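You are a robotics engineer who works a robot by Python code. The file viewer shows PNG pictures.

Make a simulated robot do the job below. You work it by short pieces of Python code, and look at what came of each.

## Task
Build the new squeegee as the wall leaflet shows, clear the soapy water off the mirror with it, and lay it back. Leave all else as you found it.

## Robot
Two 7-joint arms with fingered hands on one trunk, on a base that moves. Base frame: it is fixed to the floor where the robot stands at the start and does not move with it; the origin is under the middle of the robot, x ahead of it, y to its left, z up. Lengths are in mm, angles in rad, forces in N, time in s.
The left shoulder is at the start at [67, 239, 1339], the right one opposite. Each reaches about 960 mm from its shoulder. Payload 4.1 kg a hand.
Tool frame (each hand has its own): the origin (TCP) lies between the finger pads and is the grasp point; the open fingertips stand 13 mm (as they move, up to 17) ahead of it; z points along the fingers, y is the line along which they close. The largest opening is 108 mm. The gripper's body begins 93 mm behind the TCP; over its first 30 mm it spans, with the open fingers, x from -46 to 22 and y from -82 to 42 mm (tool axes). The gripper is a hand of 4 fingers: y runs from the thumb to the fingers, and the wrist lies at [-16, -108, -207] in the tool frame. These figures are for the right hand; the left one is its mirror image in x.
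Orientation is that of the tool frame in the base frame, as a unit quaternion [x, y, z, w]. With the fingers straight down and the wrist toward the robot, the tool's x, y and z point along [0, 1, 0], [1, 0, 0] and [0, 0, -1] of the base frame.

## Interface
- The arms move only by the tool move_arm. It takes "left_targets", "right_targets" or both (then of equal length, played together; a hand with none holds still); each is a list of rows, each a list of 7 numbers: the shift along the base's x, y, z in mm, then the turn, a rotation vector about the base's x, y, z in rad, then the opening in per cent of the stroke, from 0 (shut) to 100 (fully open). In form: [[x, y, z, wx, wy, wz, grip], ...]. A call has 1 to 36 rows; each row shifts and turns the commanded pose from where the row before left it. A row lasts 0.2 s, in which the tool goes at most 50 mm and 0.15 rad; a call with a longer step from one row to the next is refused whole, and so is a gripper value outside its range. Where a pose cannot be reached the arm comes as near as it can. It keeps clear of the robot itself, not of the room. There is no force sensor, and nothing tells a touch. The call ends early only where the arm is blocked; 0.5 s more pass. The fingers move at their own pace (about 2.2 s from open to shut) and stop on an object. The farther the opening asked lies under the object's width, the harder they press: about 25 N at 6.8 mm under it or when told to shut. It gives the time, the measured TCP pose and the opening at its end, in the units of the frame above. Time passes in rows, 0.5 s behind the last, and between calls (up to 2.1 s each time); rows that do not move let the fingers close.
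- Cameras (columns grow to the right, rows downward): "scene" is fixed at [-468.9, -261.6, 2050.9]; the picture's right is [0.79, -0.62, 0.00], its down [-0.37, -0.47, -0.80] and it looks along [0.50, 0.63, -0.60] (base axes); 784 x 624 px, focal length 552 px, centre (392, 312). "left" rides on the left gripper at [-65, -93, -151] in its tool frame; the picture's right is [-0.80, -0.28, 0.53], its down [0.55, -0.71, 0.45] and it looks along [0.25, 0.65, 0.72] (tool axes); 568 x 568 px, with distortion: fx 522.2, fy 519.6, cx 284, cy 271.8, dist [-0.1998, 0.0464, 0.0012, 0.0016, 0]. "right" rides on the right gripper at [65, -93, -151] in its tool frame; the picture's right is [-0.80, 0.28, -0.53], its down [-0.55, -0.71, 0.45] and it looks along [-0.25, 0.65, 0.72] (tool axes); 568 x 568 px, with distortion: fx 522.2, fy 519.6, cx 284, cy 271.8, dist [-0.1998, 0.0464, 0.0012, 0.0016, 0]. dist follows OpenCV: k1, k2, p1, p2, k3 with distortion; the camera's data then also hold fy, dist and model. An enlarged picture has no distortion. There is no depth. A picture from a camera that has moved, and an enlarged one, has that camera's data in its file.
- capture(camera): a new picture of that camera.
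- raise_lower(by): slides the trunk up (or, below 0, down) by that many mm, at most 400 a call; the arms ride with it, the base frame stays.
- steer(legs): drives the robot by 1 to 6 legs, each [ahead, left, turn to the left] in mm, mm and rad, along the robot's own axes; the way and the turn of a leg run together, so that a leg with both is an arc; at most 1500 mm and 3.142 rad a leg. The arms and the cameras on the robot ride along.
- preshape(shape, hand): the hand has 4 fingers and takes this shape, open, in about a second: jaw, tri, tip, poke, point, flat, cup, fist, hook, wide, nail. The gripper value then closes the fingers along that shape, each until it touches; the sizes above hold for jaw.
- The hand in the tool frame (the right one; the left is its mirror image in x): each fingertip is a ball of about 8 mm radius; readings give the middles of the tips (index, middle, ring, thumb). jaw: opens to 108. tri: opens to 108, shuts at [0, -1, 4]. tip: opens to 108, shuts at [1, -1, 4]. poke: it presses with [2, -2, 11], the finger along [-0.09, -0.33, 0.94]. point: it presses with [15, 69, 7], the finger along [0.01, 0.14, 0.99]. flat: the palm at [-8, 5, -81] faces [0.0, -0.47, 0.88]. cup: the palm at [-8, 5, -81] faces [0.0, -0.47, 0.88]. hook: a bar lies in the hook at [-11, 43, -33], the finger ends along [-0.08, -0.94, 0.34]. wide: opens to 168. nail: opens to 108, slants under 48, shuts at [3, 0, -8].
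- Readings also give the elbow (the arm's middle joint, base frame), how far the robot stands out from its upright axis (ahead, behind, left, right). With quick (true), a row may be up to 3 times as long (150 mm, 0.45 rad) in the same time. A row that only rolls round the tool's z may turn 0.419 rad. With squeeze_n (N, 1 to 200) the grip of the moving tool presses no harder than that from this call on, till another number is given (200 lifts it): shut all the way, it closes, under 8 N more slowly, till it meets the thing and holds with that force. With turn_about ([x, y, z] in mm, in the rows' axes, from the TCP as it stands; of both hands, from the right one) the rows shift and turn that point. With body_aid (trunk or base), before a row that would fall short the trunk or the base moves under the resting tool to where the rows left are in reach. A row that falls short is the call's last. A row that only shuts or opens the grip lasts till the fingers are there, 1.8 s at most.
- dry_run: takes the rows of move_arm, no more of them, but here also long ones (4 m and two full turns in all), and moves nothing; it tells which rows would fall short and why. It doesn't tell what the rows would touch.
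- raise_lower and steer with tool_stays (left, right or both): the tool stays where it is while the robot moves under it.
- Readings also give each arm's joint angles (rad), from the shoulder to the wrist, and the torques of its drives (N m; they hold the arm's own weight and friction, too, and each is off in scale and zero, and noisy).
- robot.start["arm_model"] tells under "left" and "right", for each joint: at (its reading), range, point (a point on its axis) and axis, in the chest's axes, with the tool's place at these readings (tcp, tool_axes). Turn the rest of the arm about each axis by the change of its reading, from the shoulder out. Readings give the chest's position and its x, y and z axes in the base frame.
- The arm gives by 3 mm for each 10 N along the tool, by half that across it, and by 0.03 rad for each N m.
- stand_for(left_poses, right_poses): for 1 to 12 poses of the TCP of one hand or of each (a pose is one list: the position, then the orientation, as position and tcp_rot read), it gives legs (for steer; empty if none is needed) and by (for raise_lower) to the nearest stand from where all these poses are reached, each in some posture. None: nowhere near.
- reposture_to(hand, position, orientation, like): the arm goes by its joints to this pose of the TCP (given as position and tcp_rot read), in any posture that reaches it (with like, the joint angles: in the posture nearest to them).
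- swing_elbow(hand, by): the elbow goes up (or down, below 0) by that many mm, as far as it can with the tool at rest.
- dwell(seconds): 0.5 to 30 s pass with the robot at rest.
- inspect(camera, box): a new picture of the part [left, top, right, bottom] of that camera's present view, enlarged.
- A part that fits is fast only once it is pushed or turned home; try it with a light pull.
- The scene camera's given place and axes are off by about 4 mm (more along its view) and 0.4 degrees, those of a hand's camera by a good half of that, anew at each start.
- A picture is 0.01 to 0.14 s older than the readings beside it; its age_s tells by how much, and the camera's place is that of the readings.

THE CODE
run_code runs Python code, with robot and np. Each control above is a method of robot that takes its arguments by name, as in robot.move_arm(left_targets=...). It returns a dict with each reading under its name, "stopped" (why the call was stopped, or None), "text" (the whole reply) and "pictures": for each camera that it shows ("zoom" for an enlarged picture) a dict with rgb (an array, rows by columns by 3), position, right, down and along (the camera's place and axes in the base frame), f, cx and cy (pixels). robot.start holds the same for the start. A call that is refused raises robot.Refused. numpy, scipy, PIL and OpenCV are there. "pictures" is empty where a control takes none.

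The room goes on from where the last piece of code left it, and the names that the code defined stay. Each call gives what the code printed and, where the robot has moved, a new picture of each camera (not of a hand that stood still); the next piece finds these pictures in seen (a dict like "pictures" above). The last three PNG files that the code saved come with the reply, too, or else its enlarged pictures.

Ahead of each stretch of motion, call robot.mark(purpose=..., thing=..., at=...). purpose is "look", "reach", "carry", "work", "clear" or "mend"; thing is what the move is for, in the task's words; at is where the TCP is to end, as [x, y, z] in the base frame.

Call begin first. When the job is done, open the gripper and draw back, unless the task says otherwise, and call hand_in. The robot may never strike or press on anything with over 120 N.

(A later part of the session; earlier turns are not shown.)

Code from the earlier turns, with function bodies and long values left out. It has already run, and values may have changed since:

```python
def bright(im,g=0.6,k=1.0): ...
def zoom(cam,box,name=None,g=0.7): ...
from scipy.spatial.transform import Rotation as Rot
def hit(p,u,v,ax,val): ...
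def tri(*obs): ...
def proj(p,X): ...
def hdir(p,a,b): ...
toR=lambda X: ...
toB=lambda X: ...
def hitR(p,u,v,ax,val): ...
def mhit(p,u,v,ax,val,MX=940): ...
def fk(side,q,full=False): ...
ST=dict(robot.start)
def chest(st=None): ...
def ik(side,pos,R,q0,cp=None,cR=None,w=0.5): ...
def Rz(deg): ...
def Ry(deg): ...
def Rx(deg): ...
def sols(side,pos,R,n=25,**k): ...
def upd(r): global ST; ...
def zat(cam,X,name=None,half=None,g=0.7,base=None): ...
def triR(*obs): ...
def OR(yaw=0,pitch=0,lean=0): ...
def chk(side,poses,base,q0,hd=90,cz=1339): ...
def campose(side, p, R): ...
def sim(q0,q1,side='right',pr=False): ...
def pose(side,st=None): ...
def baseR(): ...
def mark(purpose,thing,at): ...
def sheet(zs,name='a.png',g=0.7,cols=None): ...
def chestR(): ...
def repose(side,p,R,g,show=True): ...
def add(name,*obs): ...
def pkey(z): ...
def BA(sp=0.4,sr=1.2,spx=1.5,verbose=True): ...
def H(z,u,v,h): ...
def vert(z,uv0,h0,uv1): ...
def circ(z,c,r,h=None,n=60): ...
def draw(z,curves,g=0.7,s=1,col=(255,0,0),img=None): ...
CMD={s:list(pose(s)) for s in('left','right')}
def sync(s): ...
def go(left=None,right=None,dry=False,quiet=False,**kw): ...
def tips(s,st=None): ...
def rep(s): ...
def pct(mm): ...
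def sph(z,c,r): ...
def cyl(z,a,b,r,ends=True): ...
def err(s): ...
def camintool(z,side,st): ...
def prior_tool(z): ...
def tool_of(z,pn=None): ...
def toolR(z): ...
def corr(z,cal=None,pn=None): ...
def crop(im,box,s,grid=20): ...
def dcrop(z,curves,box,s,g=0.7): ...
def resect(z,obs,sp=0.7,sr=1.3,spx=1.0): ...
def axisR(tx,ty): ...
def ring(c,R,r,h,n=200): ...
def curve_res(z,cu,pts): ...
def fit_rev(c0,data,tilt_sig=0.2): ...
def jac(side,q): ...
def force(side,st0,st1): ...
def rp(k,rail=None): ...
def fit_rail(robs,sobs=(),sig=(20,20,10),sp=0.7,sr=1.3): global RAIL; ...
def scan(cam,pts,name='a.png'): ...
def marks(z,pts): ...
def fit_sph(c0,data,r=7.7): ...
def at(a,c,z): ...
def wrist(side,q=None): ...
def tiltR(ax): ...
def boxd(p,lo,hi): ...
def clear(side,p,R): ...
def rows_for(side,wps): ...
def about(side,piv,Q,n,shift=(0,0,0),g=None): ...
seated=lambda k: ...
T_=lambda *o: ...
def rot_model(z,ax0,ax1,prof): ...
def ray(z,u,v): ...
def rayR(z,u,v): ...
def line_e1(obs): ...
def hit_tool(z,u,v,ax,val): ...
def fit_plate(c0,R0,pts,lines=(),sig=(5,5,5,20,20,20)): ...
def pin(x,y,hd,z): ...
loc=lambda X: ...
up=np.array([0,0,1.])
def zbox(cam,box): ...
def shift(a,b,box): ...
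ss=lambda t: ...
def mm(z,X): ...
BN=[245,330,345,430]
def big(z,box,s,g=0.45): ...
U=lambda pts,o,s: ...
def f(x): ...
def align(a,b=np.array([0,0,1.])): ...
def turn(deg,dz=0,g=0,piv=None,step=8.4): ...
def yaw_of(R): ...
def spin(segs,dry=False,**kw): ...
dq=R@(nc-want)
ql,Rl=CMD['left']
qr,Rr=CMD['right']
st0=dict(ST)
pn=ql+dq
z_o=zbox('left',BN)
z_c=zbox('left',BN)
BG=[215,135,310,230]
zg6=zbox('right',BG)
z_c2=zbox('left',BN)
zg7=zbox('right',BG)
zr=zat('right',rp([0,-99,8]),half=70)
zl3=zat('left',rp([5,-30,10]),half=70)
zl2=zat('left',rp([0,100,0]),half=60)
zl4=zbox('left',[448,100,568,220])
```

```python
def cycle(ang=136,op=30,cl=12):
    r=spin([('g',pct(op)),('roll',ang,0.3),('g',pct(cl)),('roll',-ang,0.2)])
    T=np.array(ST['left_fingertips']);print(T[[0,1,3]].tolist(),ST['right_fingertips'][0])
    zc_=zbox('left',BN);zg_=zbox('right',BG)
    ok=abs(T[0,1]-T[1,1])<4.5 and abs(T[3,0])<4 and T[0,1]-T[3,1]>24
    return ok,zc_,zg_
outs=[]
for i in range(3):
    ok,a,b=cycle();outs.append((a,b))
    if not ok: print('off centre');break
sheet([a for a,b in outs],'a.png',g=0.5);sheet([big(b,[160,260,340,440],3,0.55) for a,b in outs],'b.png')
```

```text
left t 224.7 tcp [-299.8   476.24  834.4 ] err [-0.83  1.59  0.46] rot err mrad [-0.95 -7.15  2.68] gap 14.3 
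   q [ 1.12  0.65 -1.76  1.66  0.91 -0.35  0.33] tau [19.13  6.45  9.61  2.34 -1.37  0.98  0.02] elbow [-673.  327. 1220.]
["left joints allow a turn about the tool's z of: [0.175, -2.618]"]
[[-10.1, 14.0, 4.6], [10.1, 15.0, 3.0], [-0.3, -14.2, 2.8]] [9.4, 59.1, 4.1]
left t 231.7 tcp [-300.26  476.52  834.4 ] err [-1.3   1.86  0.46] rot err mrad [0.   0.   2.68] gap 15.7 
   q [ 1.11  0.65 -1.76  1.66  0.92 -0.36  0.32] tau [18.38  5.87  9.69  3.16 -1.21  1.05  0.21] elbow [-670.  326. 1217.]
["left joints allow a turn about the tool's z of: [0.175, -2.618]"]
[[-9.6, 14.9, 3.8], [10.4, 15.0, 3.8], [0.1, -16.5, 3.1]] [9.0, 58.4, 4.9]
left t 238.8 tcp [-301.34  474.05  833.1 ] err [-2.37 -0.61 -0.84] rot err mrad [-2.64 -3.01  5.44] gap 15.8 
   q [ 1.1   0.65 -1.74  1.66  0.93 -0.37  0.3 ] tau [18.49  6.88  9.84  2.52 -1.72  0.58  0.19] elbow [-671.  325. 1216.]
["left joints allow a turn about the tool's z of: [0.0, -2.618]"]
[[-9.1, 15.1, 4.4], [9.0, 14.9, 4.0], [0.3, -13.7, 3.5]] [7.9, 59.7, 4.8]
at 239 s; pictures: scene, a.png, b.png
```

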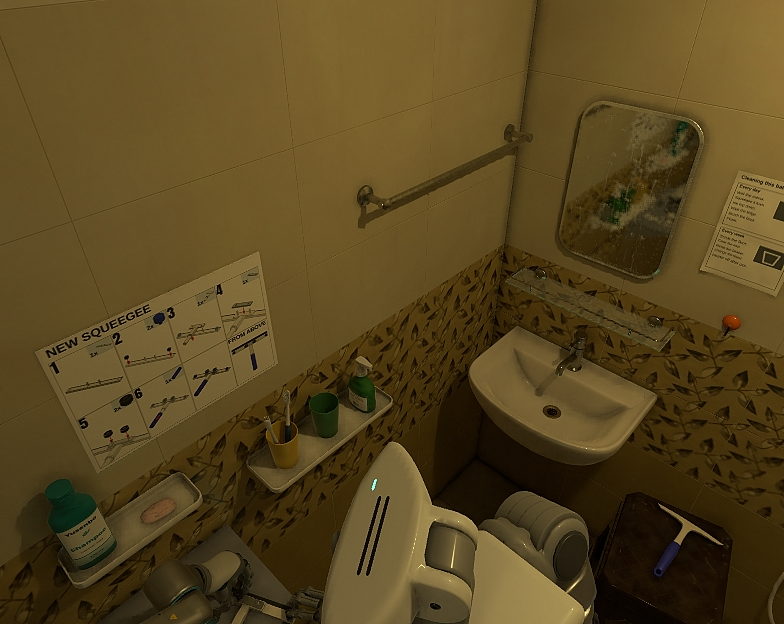

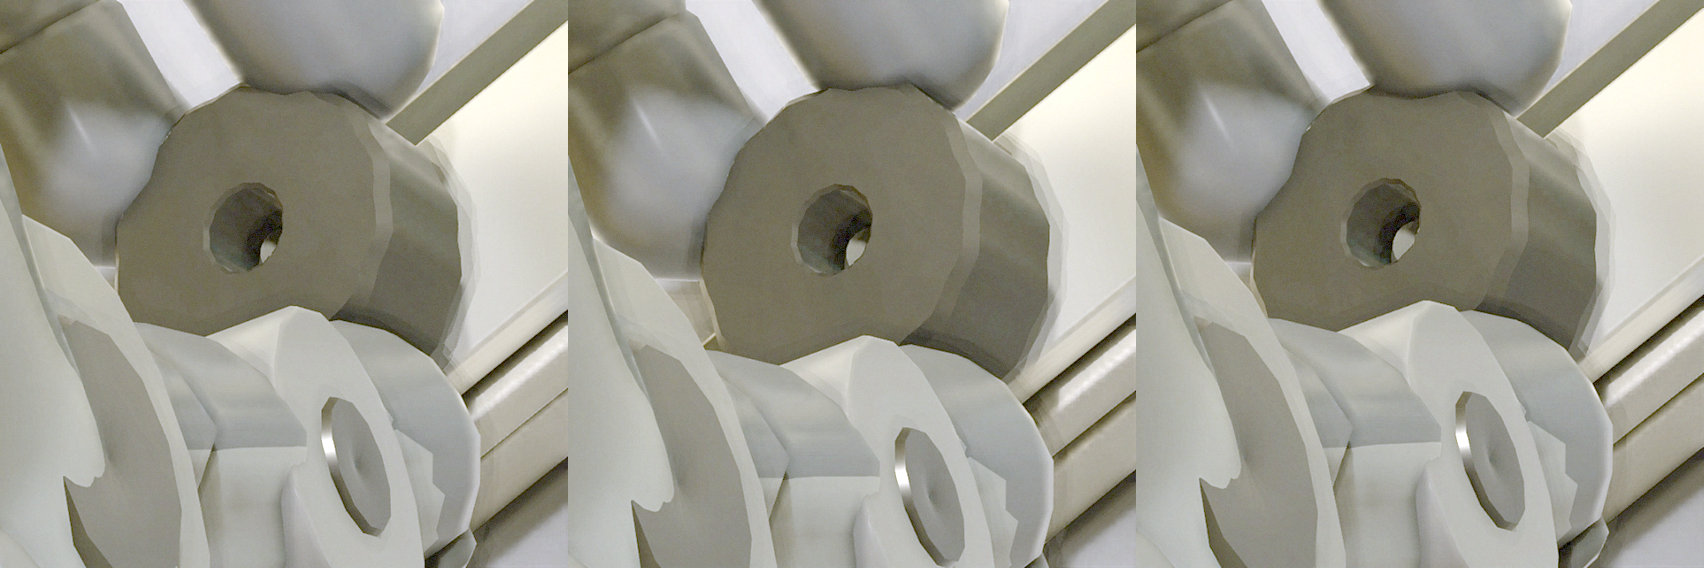

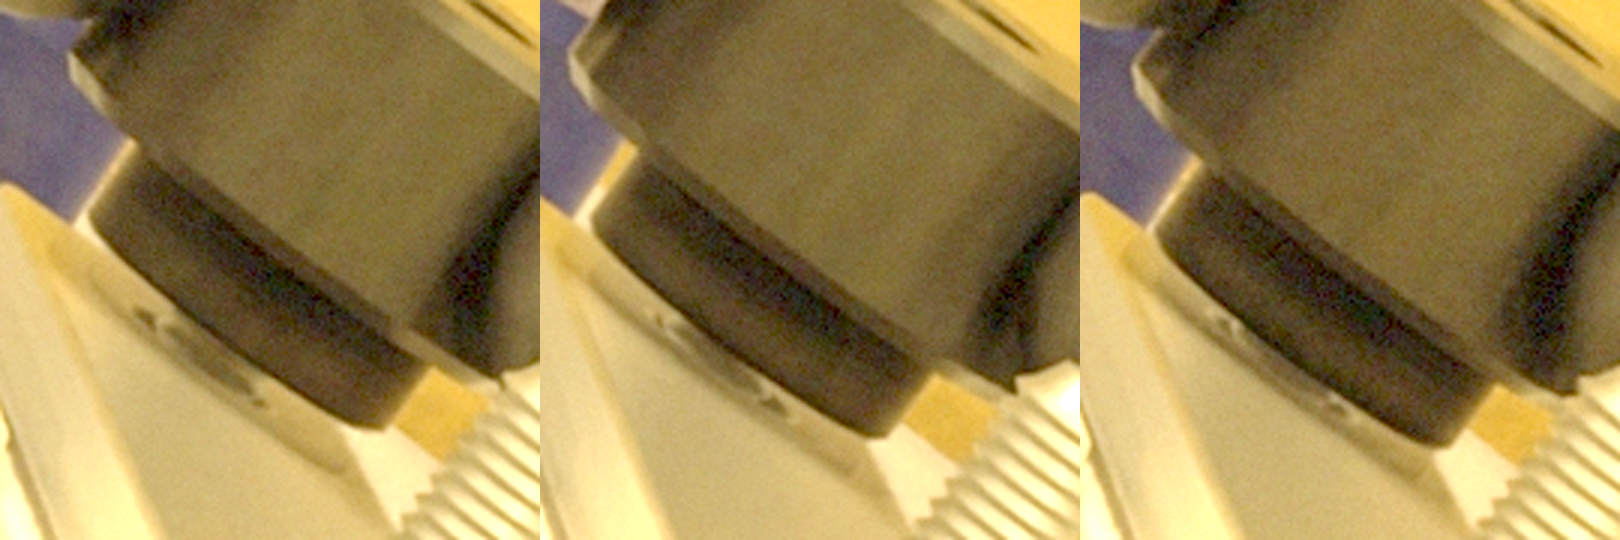

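```python
ok,a,b=cycle();outs.append((a,b))
sheet([a,b],'a.png',g=0.5);sheet([big(b,[160,260,340,440],3,0.55) for a,b in outs[-2:]],'b.png')
```

```text
left t 246.2 tcp [-300.9   474.29  833.4 ] err [-1.93 -0.37 -0.54] rot err mrad [-6.96 -1.87  9.89] gap 14.7 
   q [ 1.1   0.65 -1.73  1.66  0.93 -0.38  0.29] tau [19.03  6.34 10.64  2.29 -1.34  1.04  0.06] elbow [-676.  321. 1217.]
["left joints allow a turn about the tool's z of: [0.0, -2.618]"]
[[-9.4, 14.9, 3.9], [9.0, 12.5, 3.4], [0.3, -14.7, 2.8]] [8.4, 57.7, 5.3]
at 246 s; pictures: scene, a.png, b.png
```

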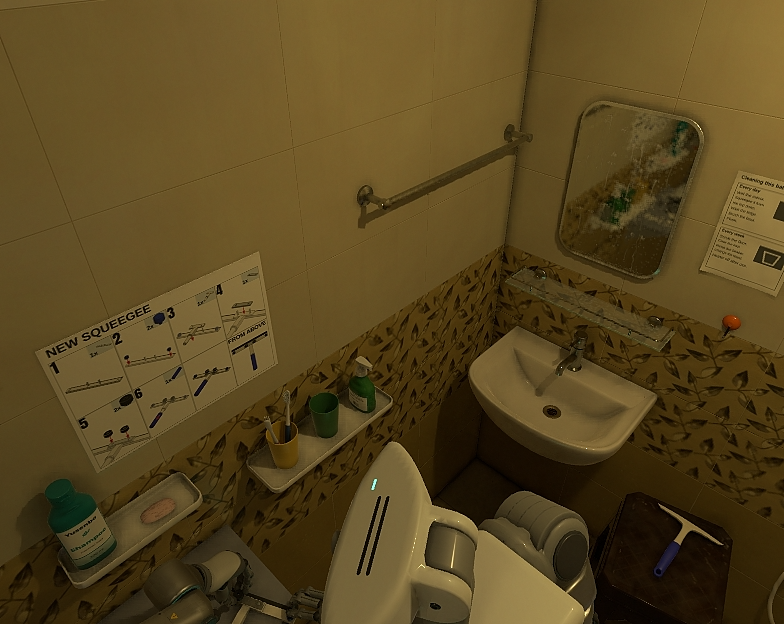

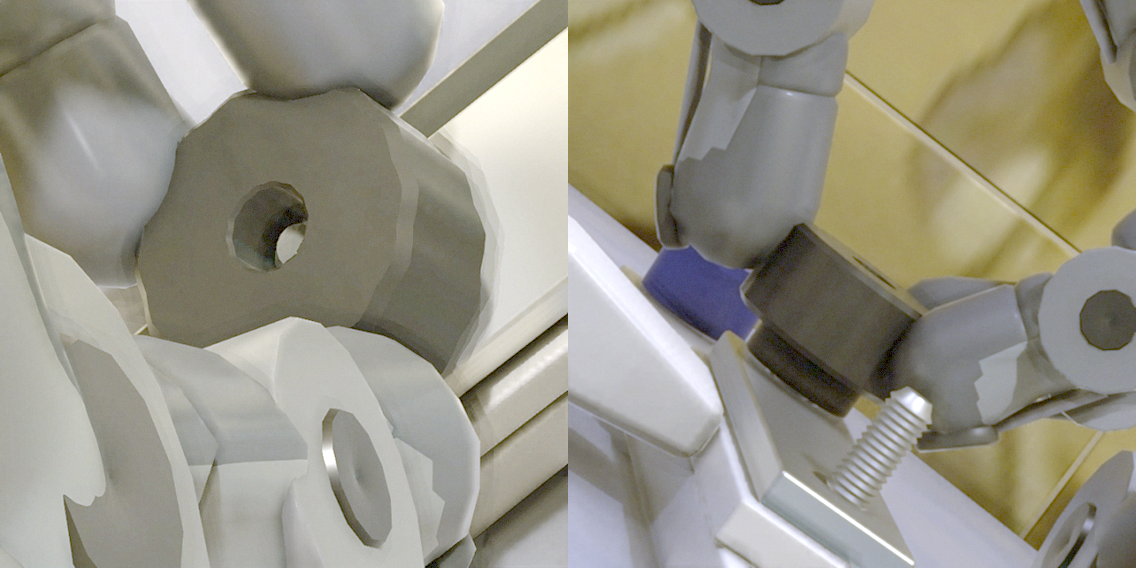

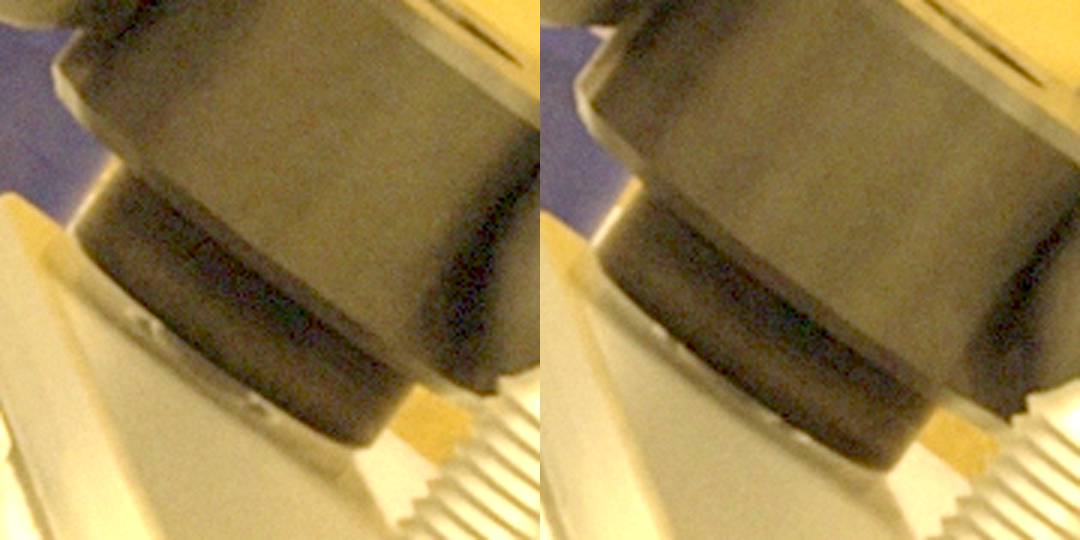

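```python
ok,a,b=cycle();outs.append((a,b))
sheet([a,b],'a.png',g=0.5);sheet([big(b,[160,270,340,450],3,0.55) for a,b in outs[-2:]],'b.png')
```

```text
left t 253.1 tcp [-300.86  473.88  833.  ] err [-1.9  -0.78 -0.94] rot err mrad [-2.27 -8.65  4.36] gap 14.8 
   q [ 1.09  0.65 -1.72  1.67  0.94 -0.38  0.28] tau [18.77  7.19  9.94  1.91 -1.54  1.01 -0.04] elbow [-672.  320. 1214.]
["left joints allow a turn about the tool's z of: [0.0, -2.618]"]
[[-9.0, 13.8, 4.3], [9.5, 14.2, 5.0], [-0.4, -17.1, 3.1]] [9.3, 58.7, 3.9]
at 253 s; pictures: scene, a.png, b.png
```

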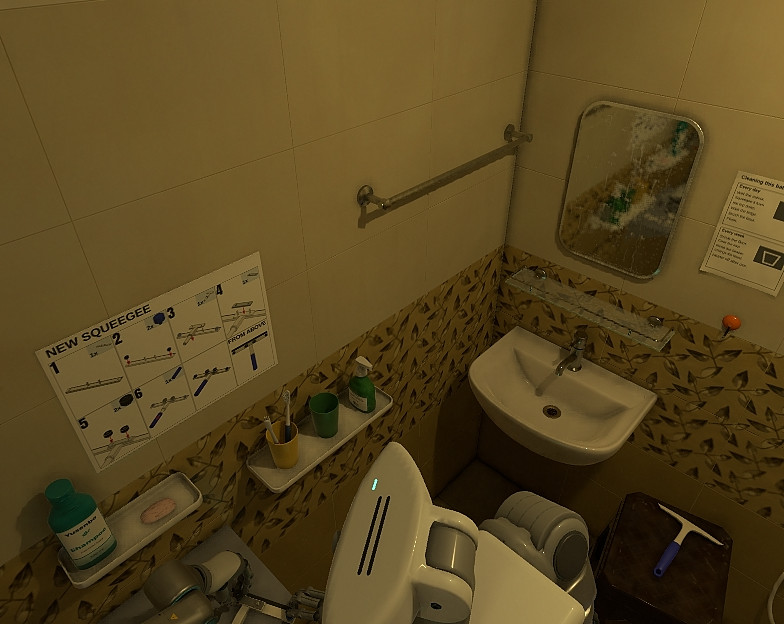

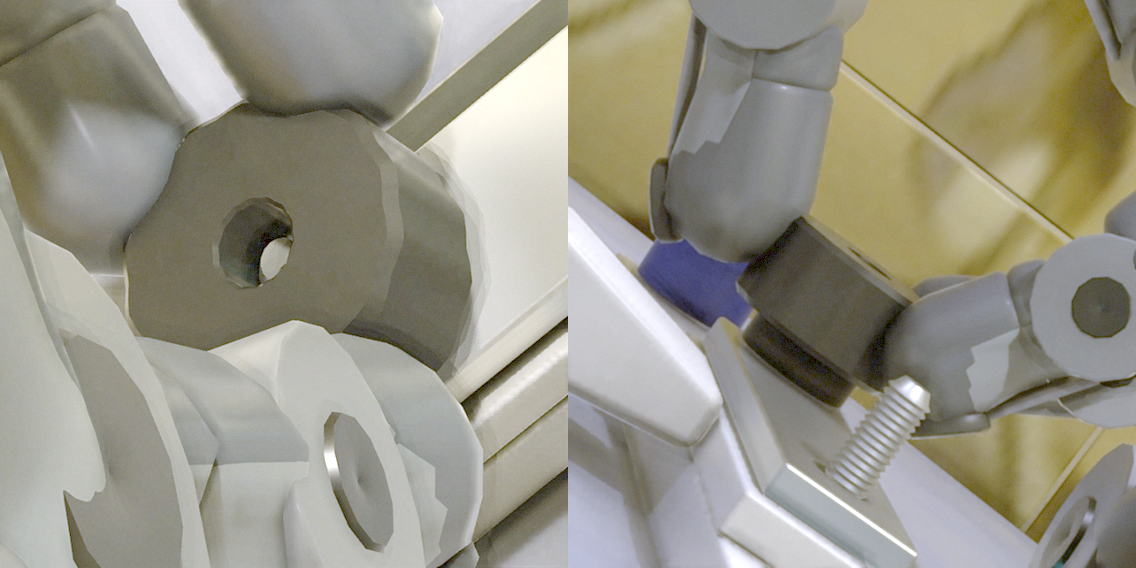

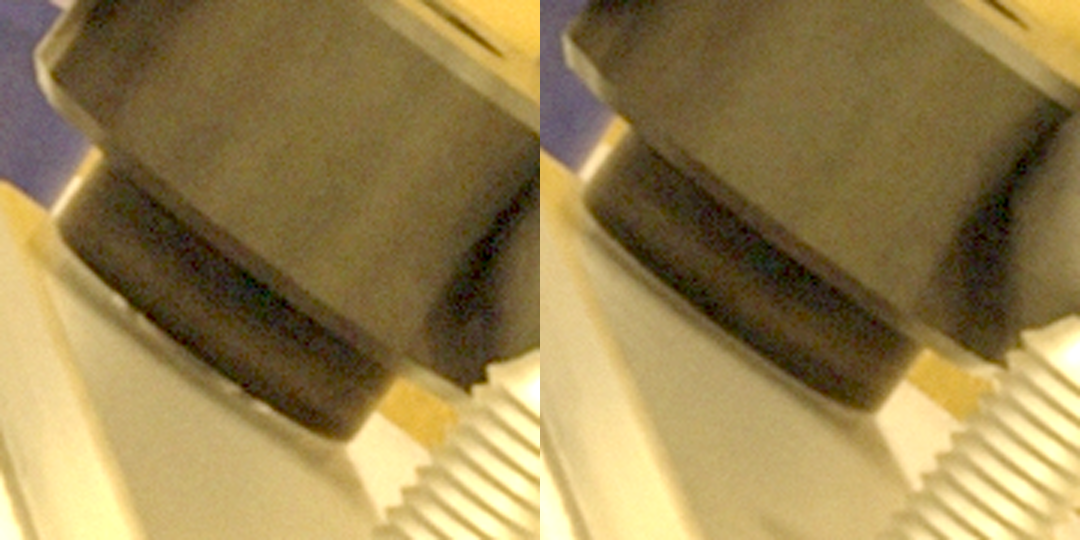

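```python
r=spin([('g',pct(30)),('roll',136,0.3),('g',pct(11))])
a0=zbox('left',BN);b0=zbox('right',BG);st0=dict(ST);print(ST['left_fingertips'])
r=spin([('roll',-65,0.17)])
a1=zbox('left',BN);b1=zbox('right',BG);print(ST['left_fingertips'],ST['right_fingertips'][0])
sheet([a0,a1],'a.png',g=0.5);sheet([b0,b1],'b.png',g=0.5)
```

```text
left t 257.7 tcp [-299.04  473.91  835.1 ] err [-1.91 -0.55  1.16] rot err mrad [ 2.69 -0.89  0.5 ] gap 14.0 
   q [ 0.58 -0.03 -0.95  1.28 -0.11 -1.95  2.06] tau [15.34 -1.86  4.25  7.66 -2.48 -0.36  0.23] elbow [-471.  193. 1024.]
["left joints allow a turn about the tool's z of: [2.443, -0.175]"]
[[-9.7, 15.1, 5.1], [9.8, 13.7, 4.2], [27.6, -7.2, -64.4], [-0.9, -15.1, 2.7]]
left t 260.4 tcp [-299.67  474.4   835.2 ] err [-1.61  0.47  1.26] rot err mrad [ 1.79 -2.19  4.02] gap 13.1 
   q [ 0.6   0.39 -1.22  1.69  0.05 -1.34  1.37] tau [14.36  1.43  6.99  6.76 -1.43  0.64  0.17] elbow [-623.  217. 1049.]
["left joints allow a turn about the tool's z of: [1.396, -1.396]"]
[[-9.7, 15.1, 5.1], [9.0, 12.8, 4.1], [27.0, -4.6, -71.0], [-0.3, -16.4, 3.0]] [8.5, 57.5, 5.8]
at 260 s; pictures: scene, left, a.png, b.png
```

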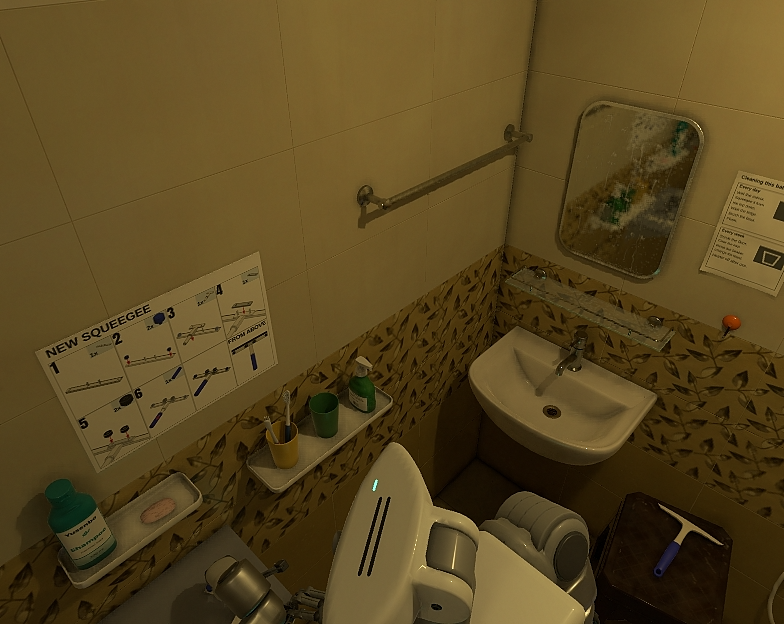

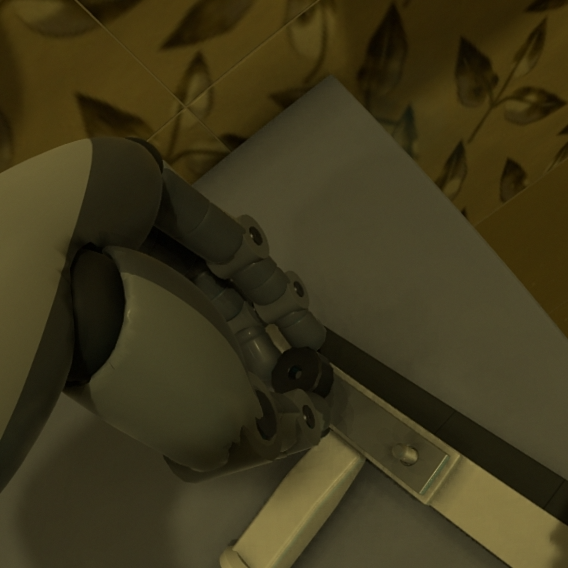

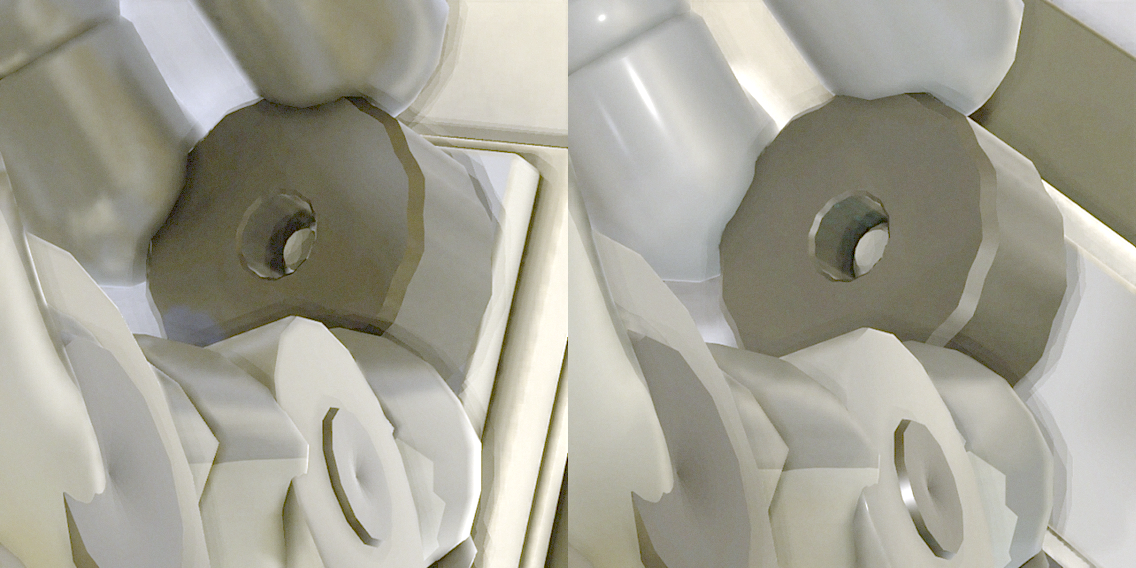

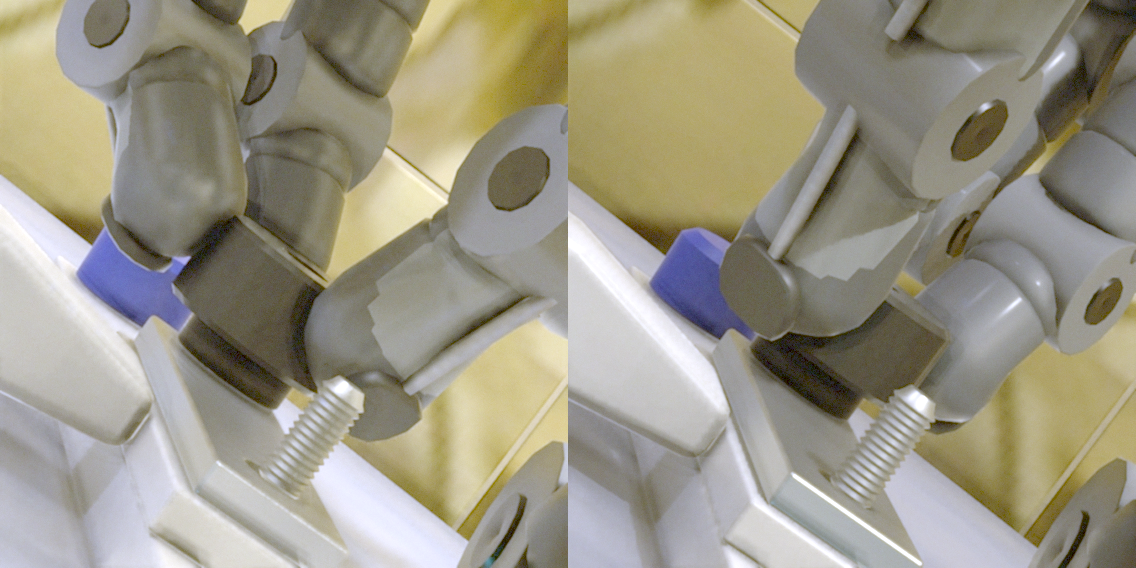

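```python
r=spin([('roll',-35,0.16)])
a2=zbox('left',BN);b2=zbox('right',BG);print(ST['left_fingertips'],ST['right_fingertips'][0])
sheet([a1,a2],'a.png',g=0.5);sheet([b1,b2],'b.png',g=0.5)
```

```text
left t 261.7 tcp [-300.05  474.56  834.9 ] err [-1.43  0.42  0.96] rot err mrad [-2.37 -5.51  7.45] gap 14.3 
   q [ 0.73  0.57 -1.34  1.74  0.33 -0.9   0.92] tau [15.65  3.99  8.76  6.61 -1.87  0.79  0.19] elbow [-677.  247. 1102.]
["left joints allow a turn about the tool's z of: [0.698, -1.92]"]
[[-9.7, 15.1, 5.1], [9.0, 12.8, 4.1], [27.0, -4.6, -71.0], [-0.3, -16.4, 3.0]] [9.4, 57.9, 5.0]
at 262 s; pictures: scene, left, a.png, b.png
```

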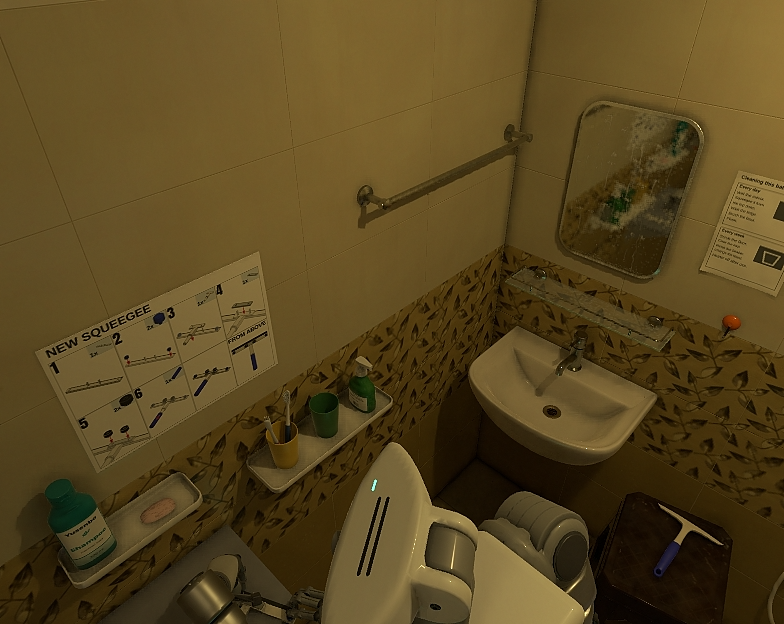

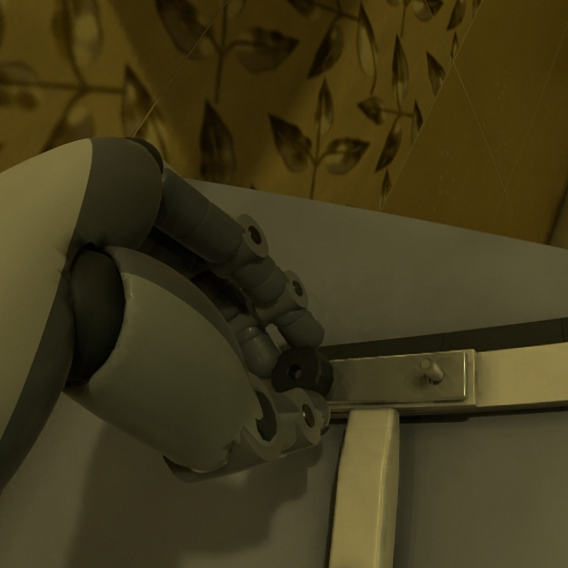

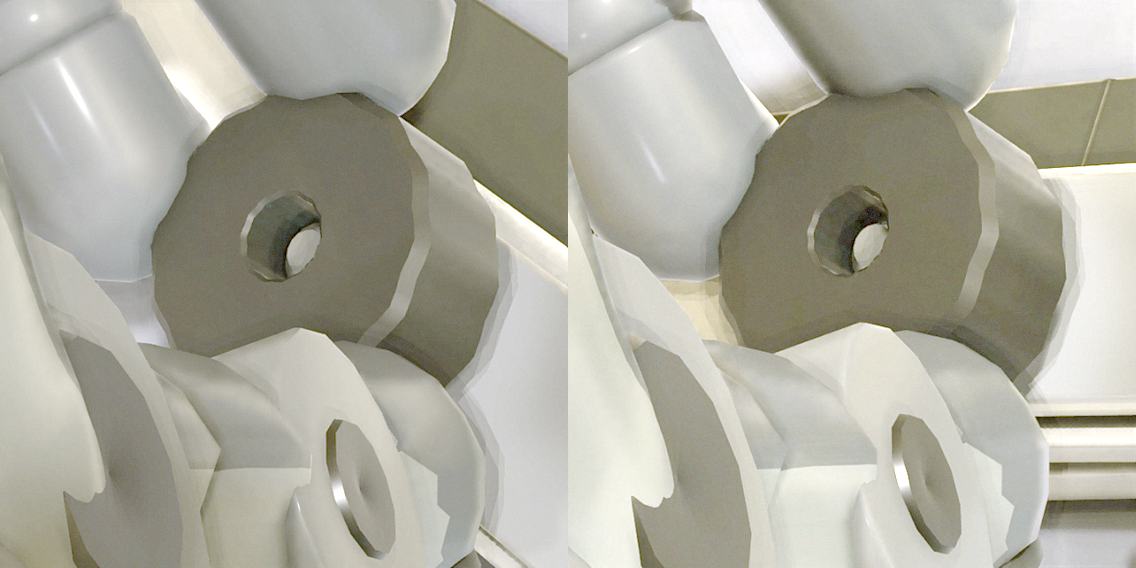

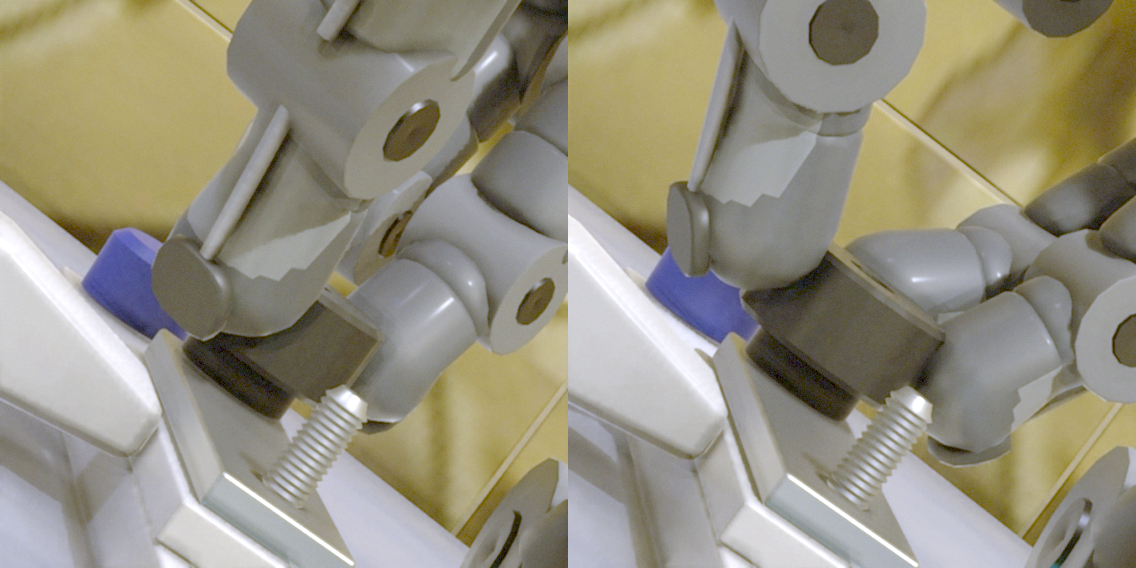

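```python
r=spin([('roll',-36,0.16)])
a3=zbox('left',BN);b3=zbox('right',BG);print(ST['left_fingertips'],ST['right_fingertips'][0])
sheet([a2,a3],'a.png',g=0.5);sheet([big(b,[130,270,340,480],3,0.55) for b in (outs[-1][1],b3)],'b.png')
```

```text
left t 263.1 tcp [-301.35  474.66  834.  ] err [-2.39  0.    0.06] rot err mrad [-1.32 -1.5   1.6 ] gap 14.2 
   q [ 1.09  0.65 -1.72  1.66  0.95 -0.39  0.27] tau [18.22  6.04  9.13  2.93 -1.15  1.    0.13] elbow [-674.  322. 1214.]
["left joints allow a turn about the tool's z of: [0.0, -2.618]"]
[[-9.7, 15.1, 5.1], [9.0, 12.8, 4.1], [27.0, -4.6, -71.0], [-0.3, -16.4, 3.0]] [9.4, 57.9, 5.0]
at 263 s; pictures: scene, left, a.png, b.png
```

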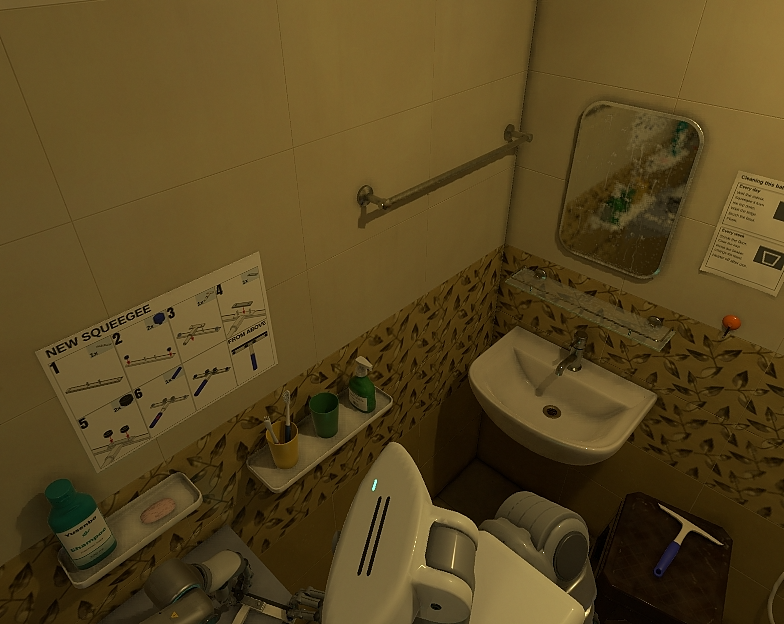

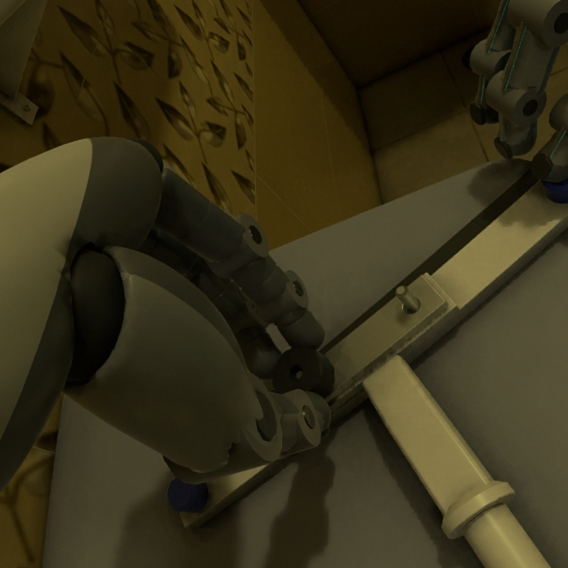

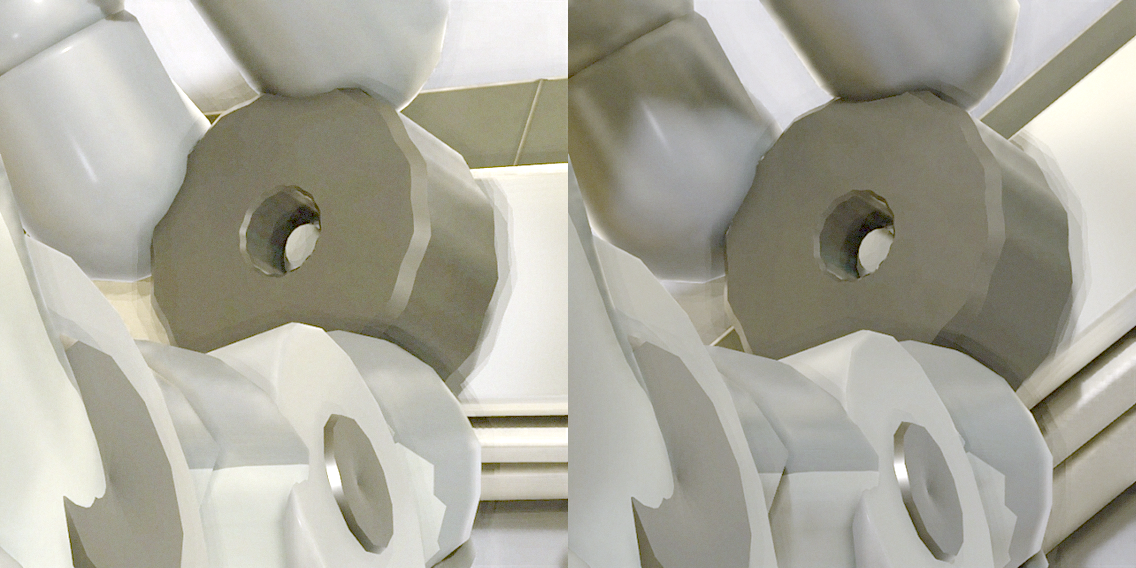

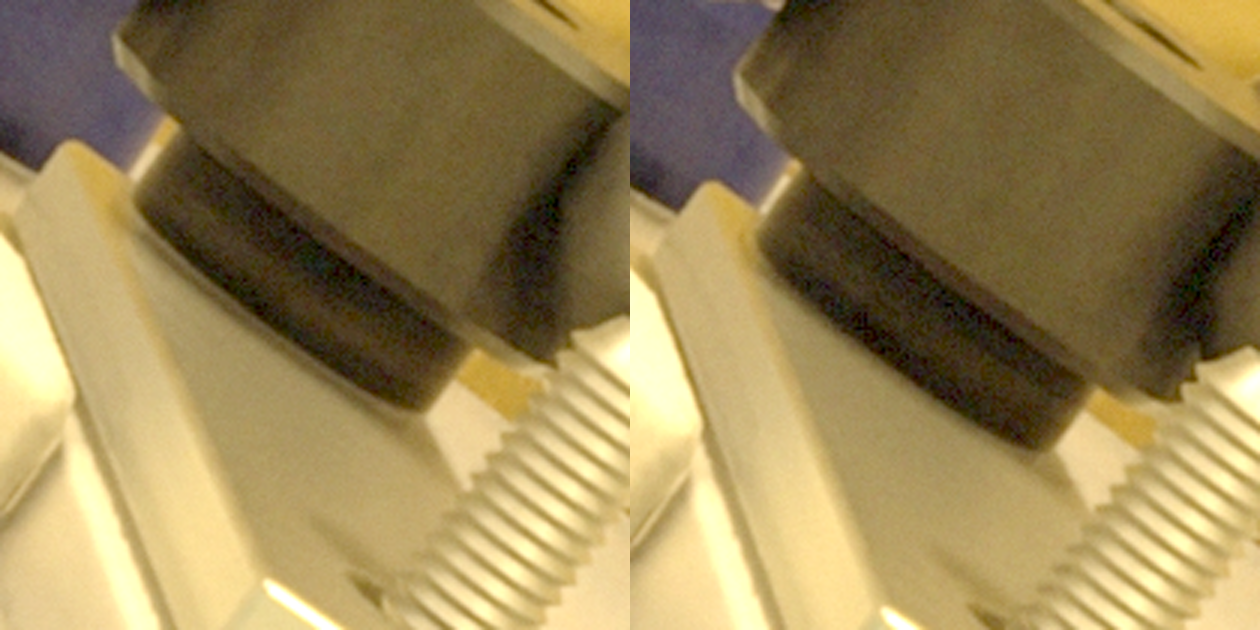

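```python
r=spin([('g',pct(30)),('roll',136,0.3)])
q,Rq=CMD['left']
r=go(left=[(q-1.8*up,Rq,pct(24),1),(q-1.8*up,Rq,pct(11),1)],quiet=True)
a0=zbox('left',BN);b0=zbox('right',BG);print(ST['left_fingertips'],ST['left_joint torques'])
r=spin([('roll',-40,0.15)])
a1=zbox('left',BN);b1=zbox('right',BG);print(ST['left_fingertips'],ST['right_fingertips'][0])
sheet([a0,a1],'a.png',g=0.5);sheet([b0,b1],'b.png',g=0.5)
```

```text
left t 266.4 tcp [-298.31  475.41  833.7 ] err [-1.18  0.95 -0.24] rot err mrad [0.   0.   7.72] gap 31.4 
   q [ 0.59 -0.02 -0.97  1.28 -0.08 -1.95  2.08] tau [15.38 -2.36  4.    7.4  -2.32 -0.4   0.1 ] elbow [-473.  199. 1028.]
["left joints allow a turn about the tool's z of: [2.443, -0.175]"]
["left joints allow a turn about the tool's z of: [2.443, -0.175]"]
[[-8.8, 10.8, 3.5], [10.0, 13.8, 3.8], [27.1, -4.8, -71.2], [0.3, -15.5, 2.4]] [15.36, -1.16, 5.39, 7.57, -2.74, -0.54, 0.25]
left t 270.3 tcp [-298.72  473.35  832.1 ] err [-1.08 -0.65 -0.04] rot err mrad [ 6.43 -3.27  6.14] gap 13.6 
   q [ 0.58  0.24 -1.16  1.58 -0.03 -1.62  1.67] tau [14.48  1.44  7.77  7.61 -2.63  0.09  0.26] elbow [-569.  206. 1031.]
["left joints allow a turn about the tool's z of: [1.745, -0.873]"]
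[[-8.8, 10.8, 3.5], [8.9, 13.7, 4.6], [26.3, -3.6, -70.8], [0.2, -17.1, 3.3]] [8.6, 58.7, 4.3]
at 270 s; pictures: scene, left, a.png, b.png
```

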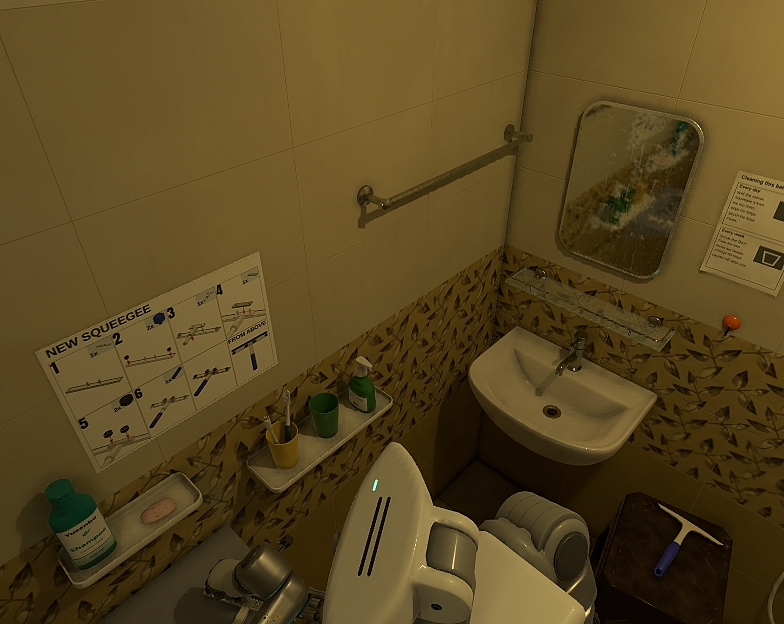

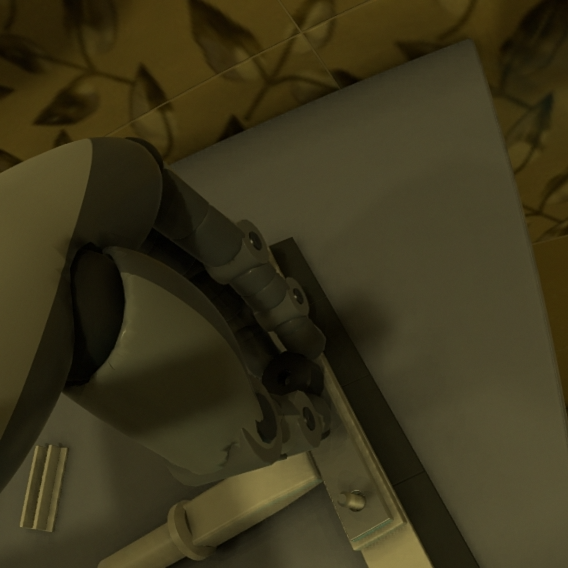

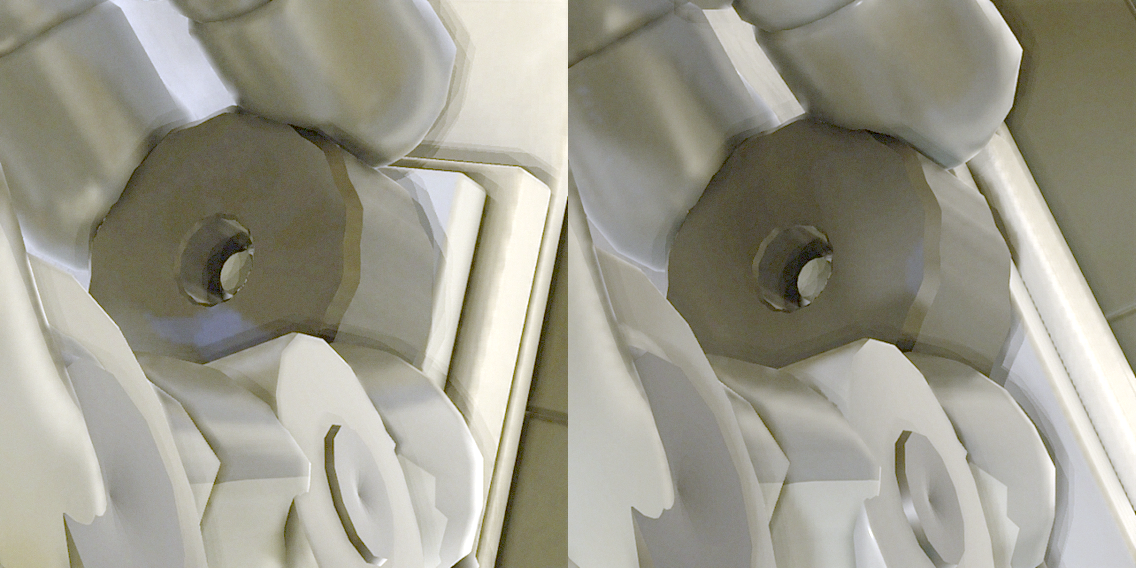

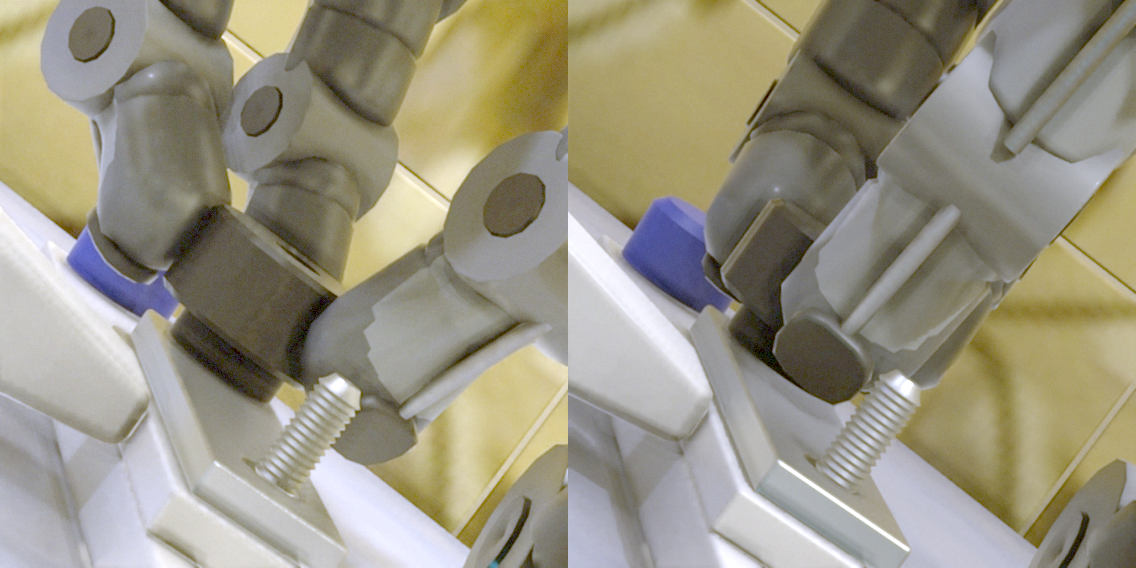

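```python
r=spin([('roll',-45,0.16)])
a2=zbox('left',BN);b2=zbox('right',BG);print(ST['left_fingertips'],ST['right_fingertips'][0])
sheet([a1,a2],'a.png',g=0.5);sheet([b1,b2],'b.png',g=0.5)
```

```text
left t 271.8 tcp [-299.12  472.7   833.2 ] err [-0.72 -1.3   1.06] rot err mrad [-1.93  0.54  4.36] gap 13.5 
   q [ 0.68  0.51 -1.31  1.73  0.19 -1.08  1.16] tau [15.99  5.44 10.19  5.88 -2.61  0.4   0.1 ] elbow [-663.  235. 1083.]
["left joints allow a turn about the tool's z of: [1.047, -1.745]"]
[[-8.8, 10.8, 3.5], [10.7, 13.6, 3.5], [26.3, -3.6, -70.8], [0.2, -17.1, 3.3]] [7.6, 58.6, 4.2]
at 272 s; pictures: scene, left, a.png, b.png
```

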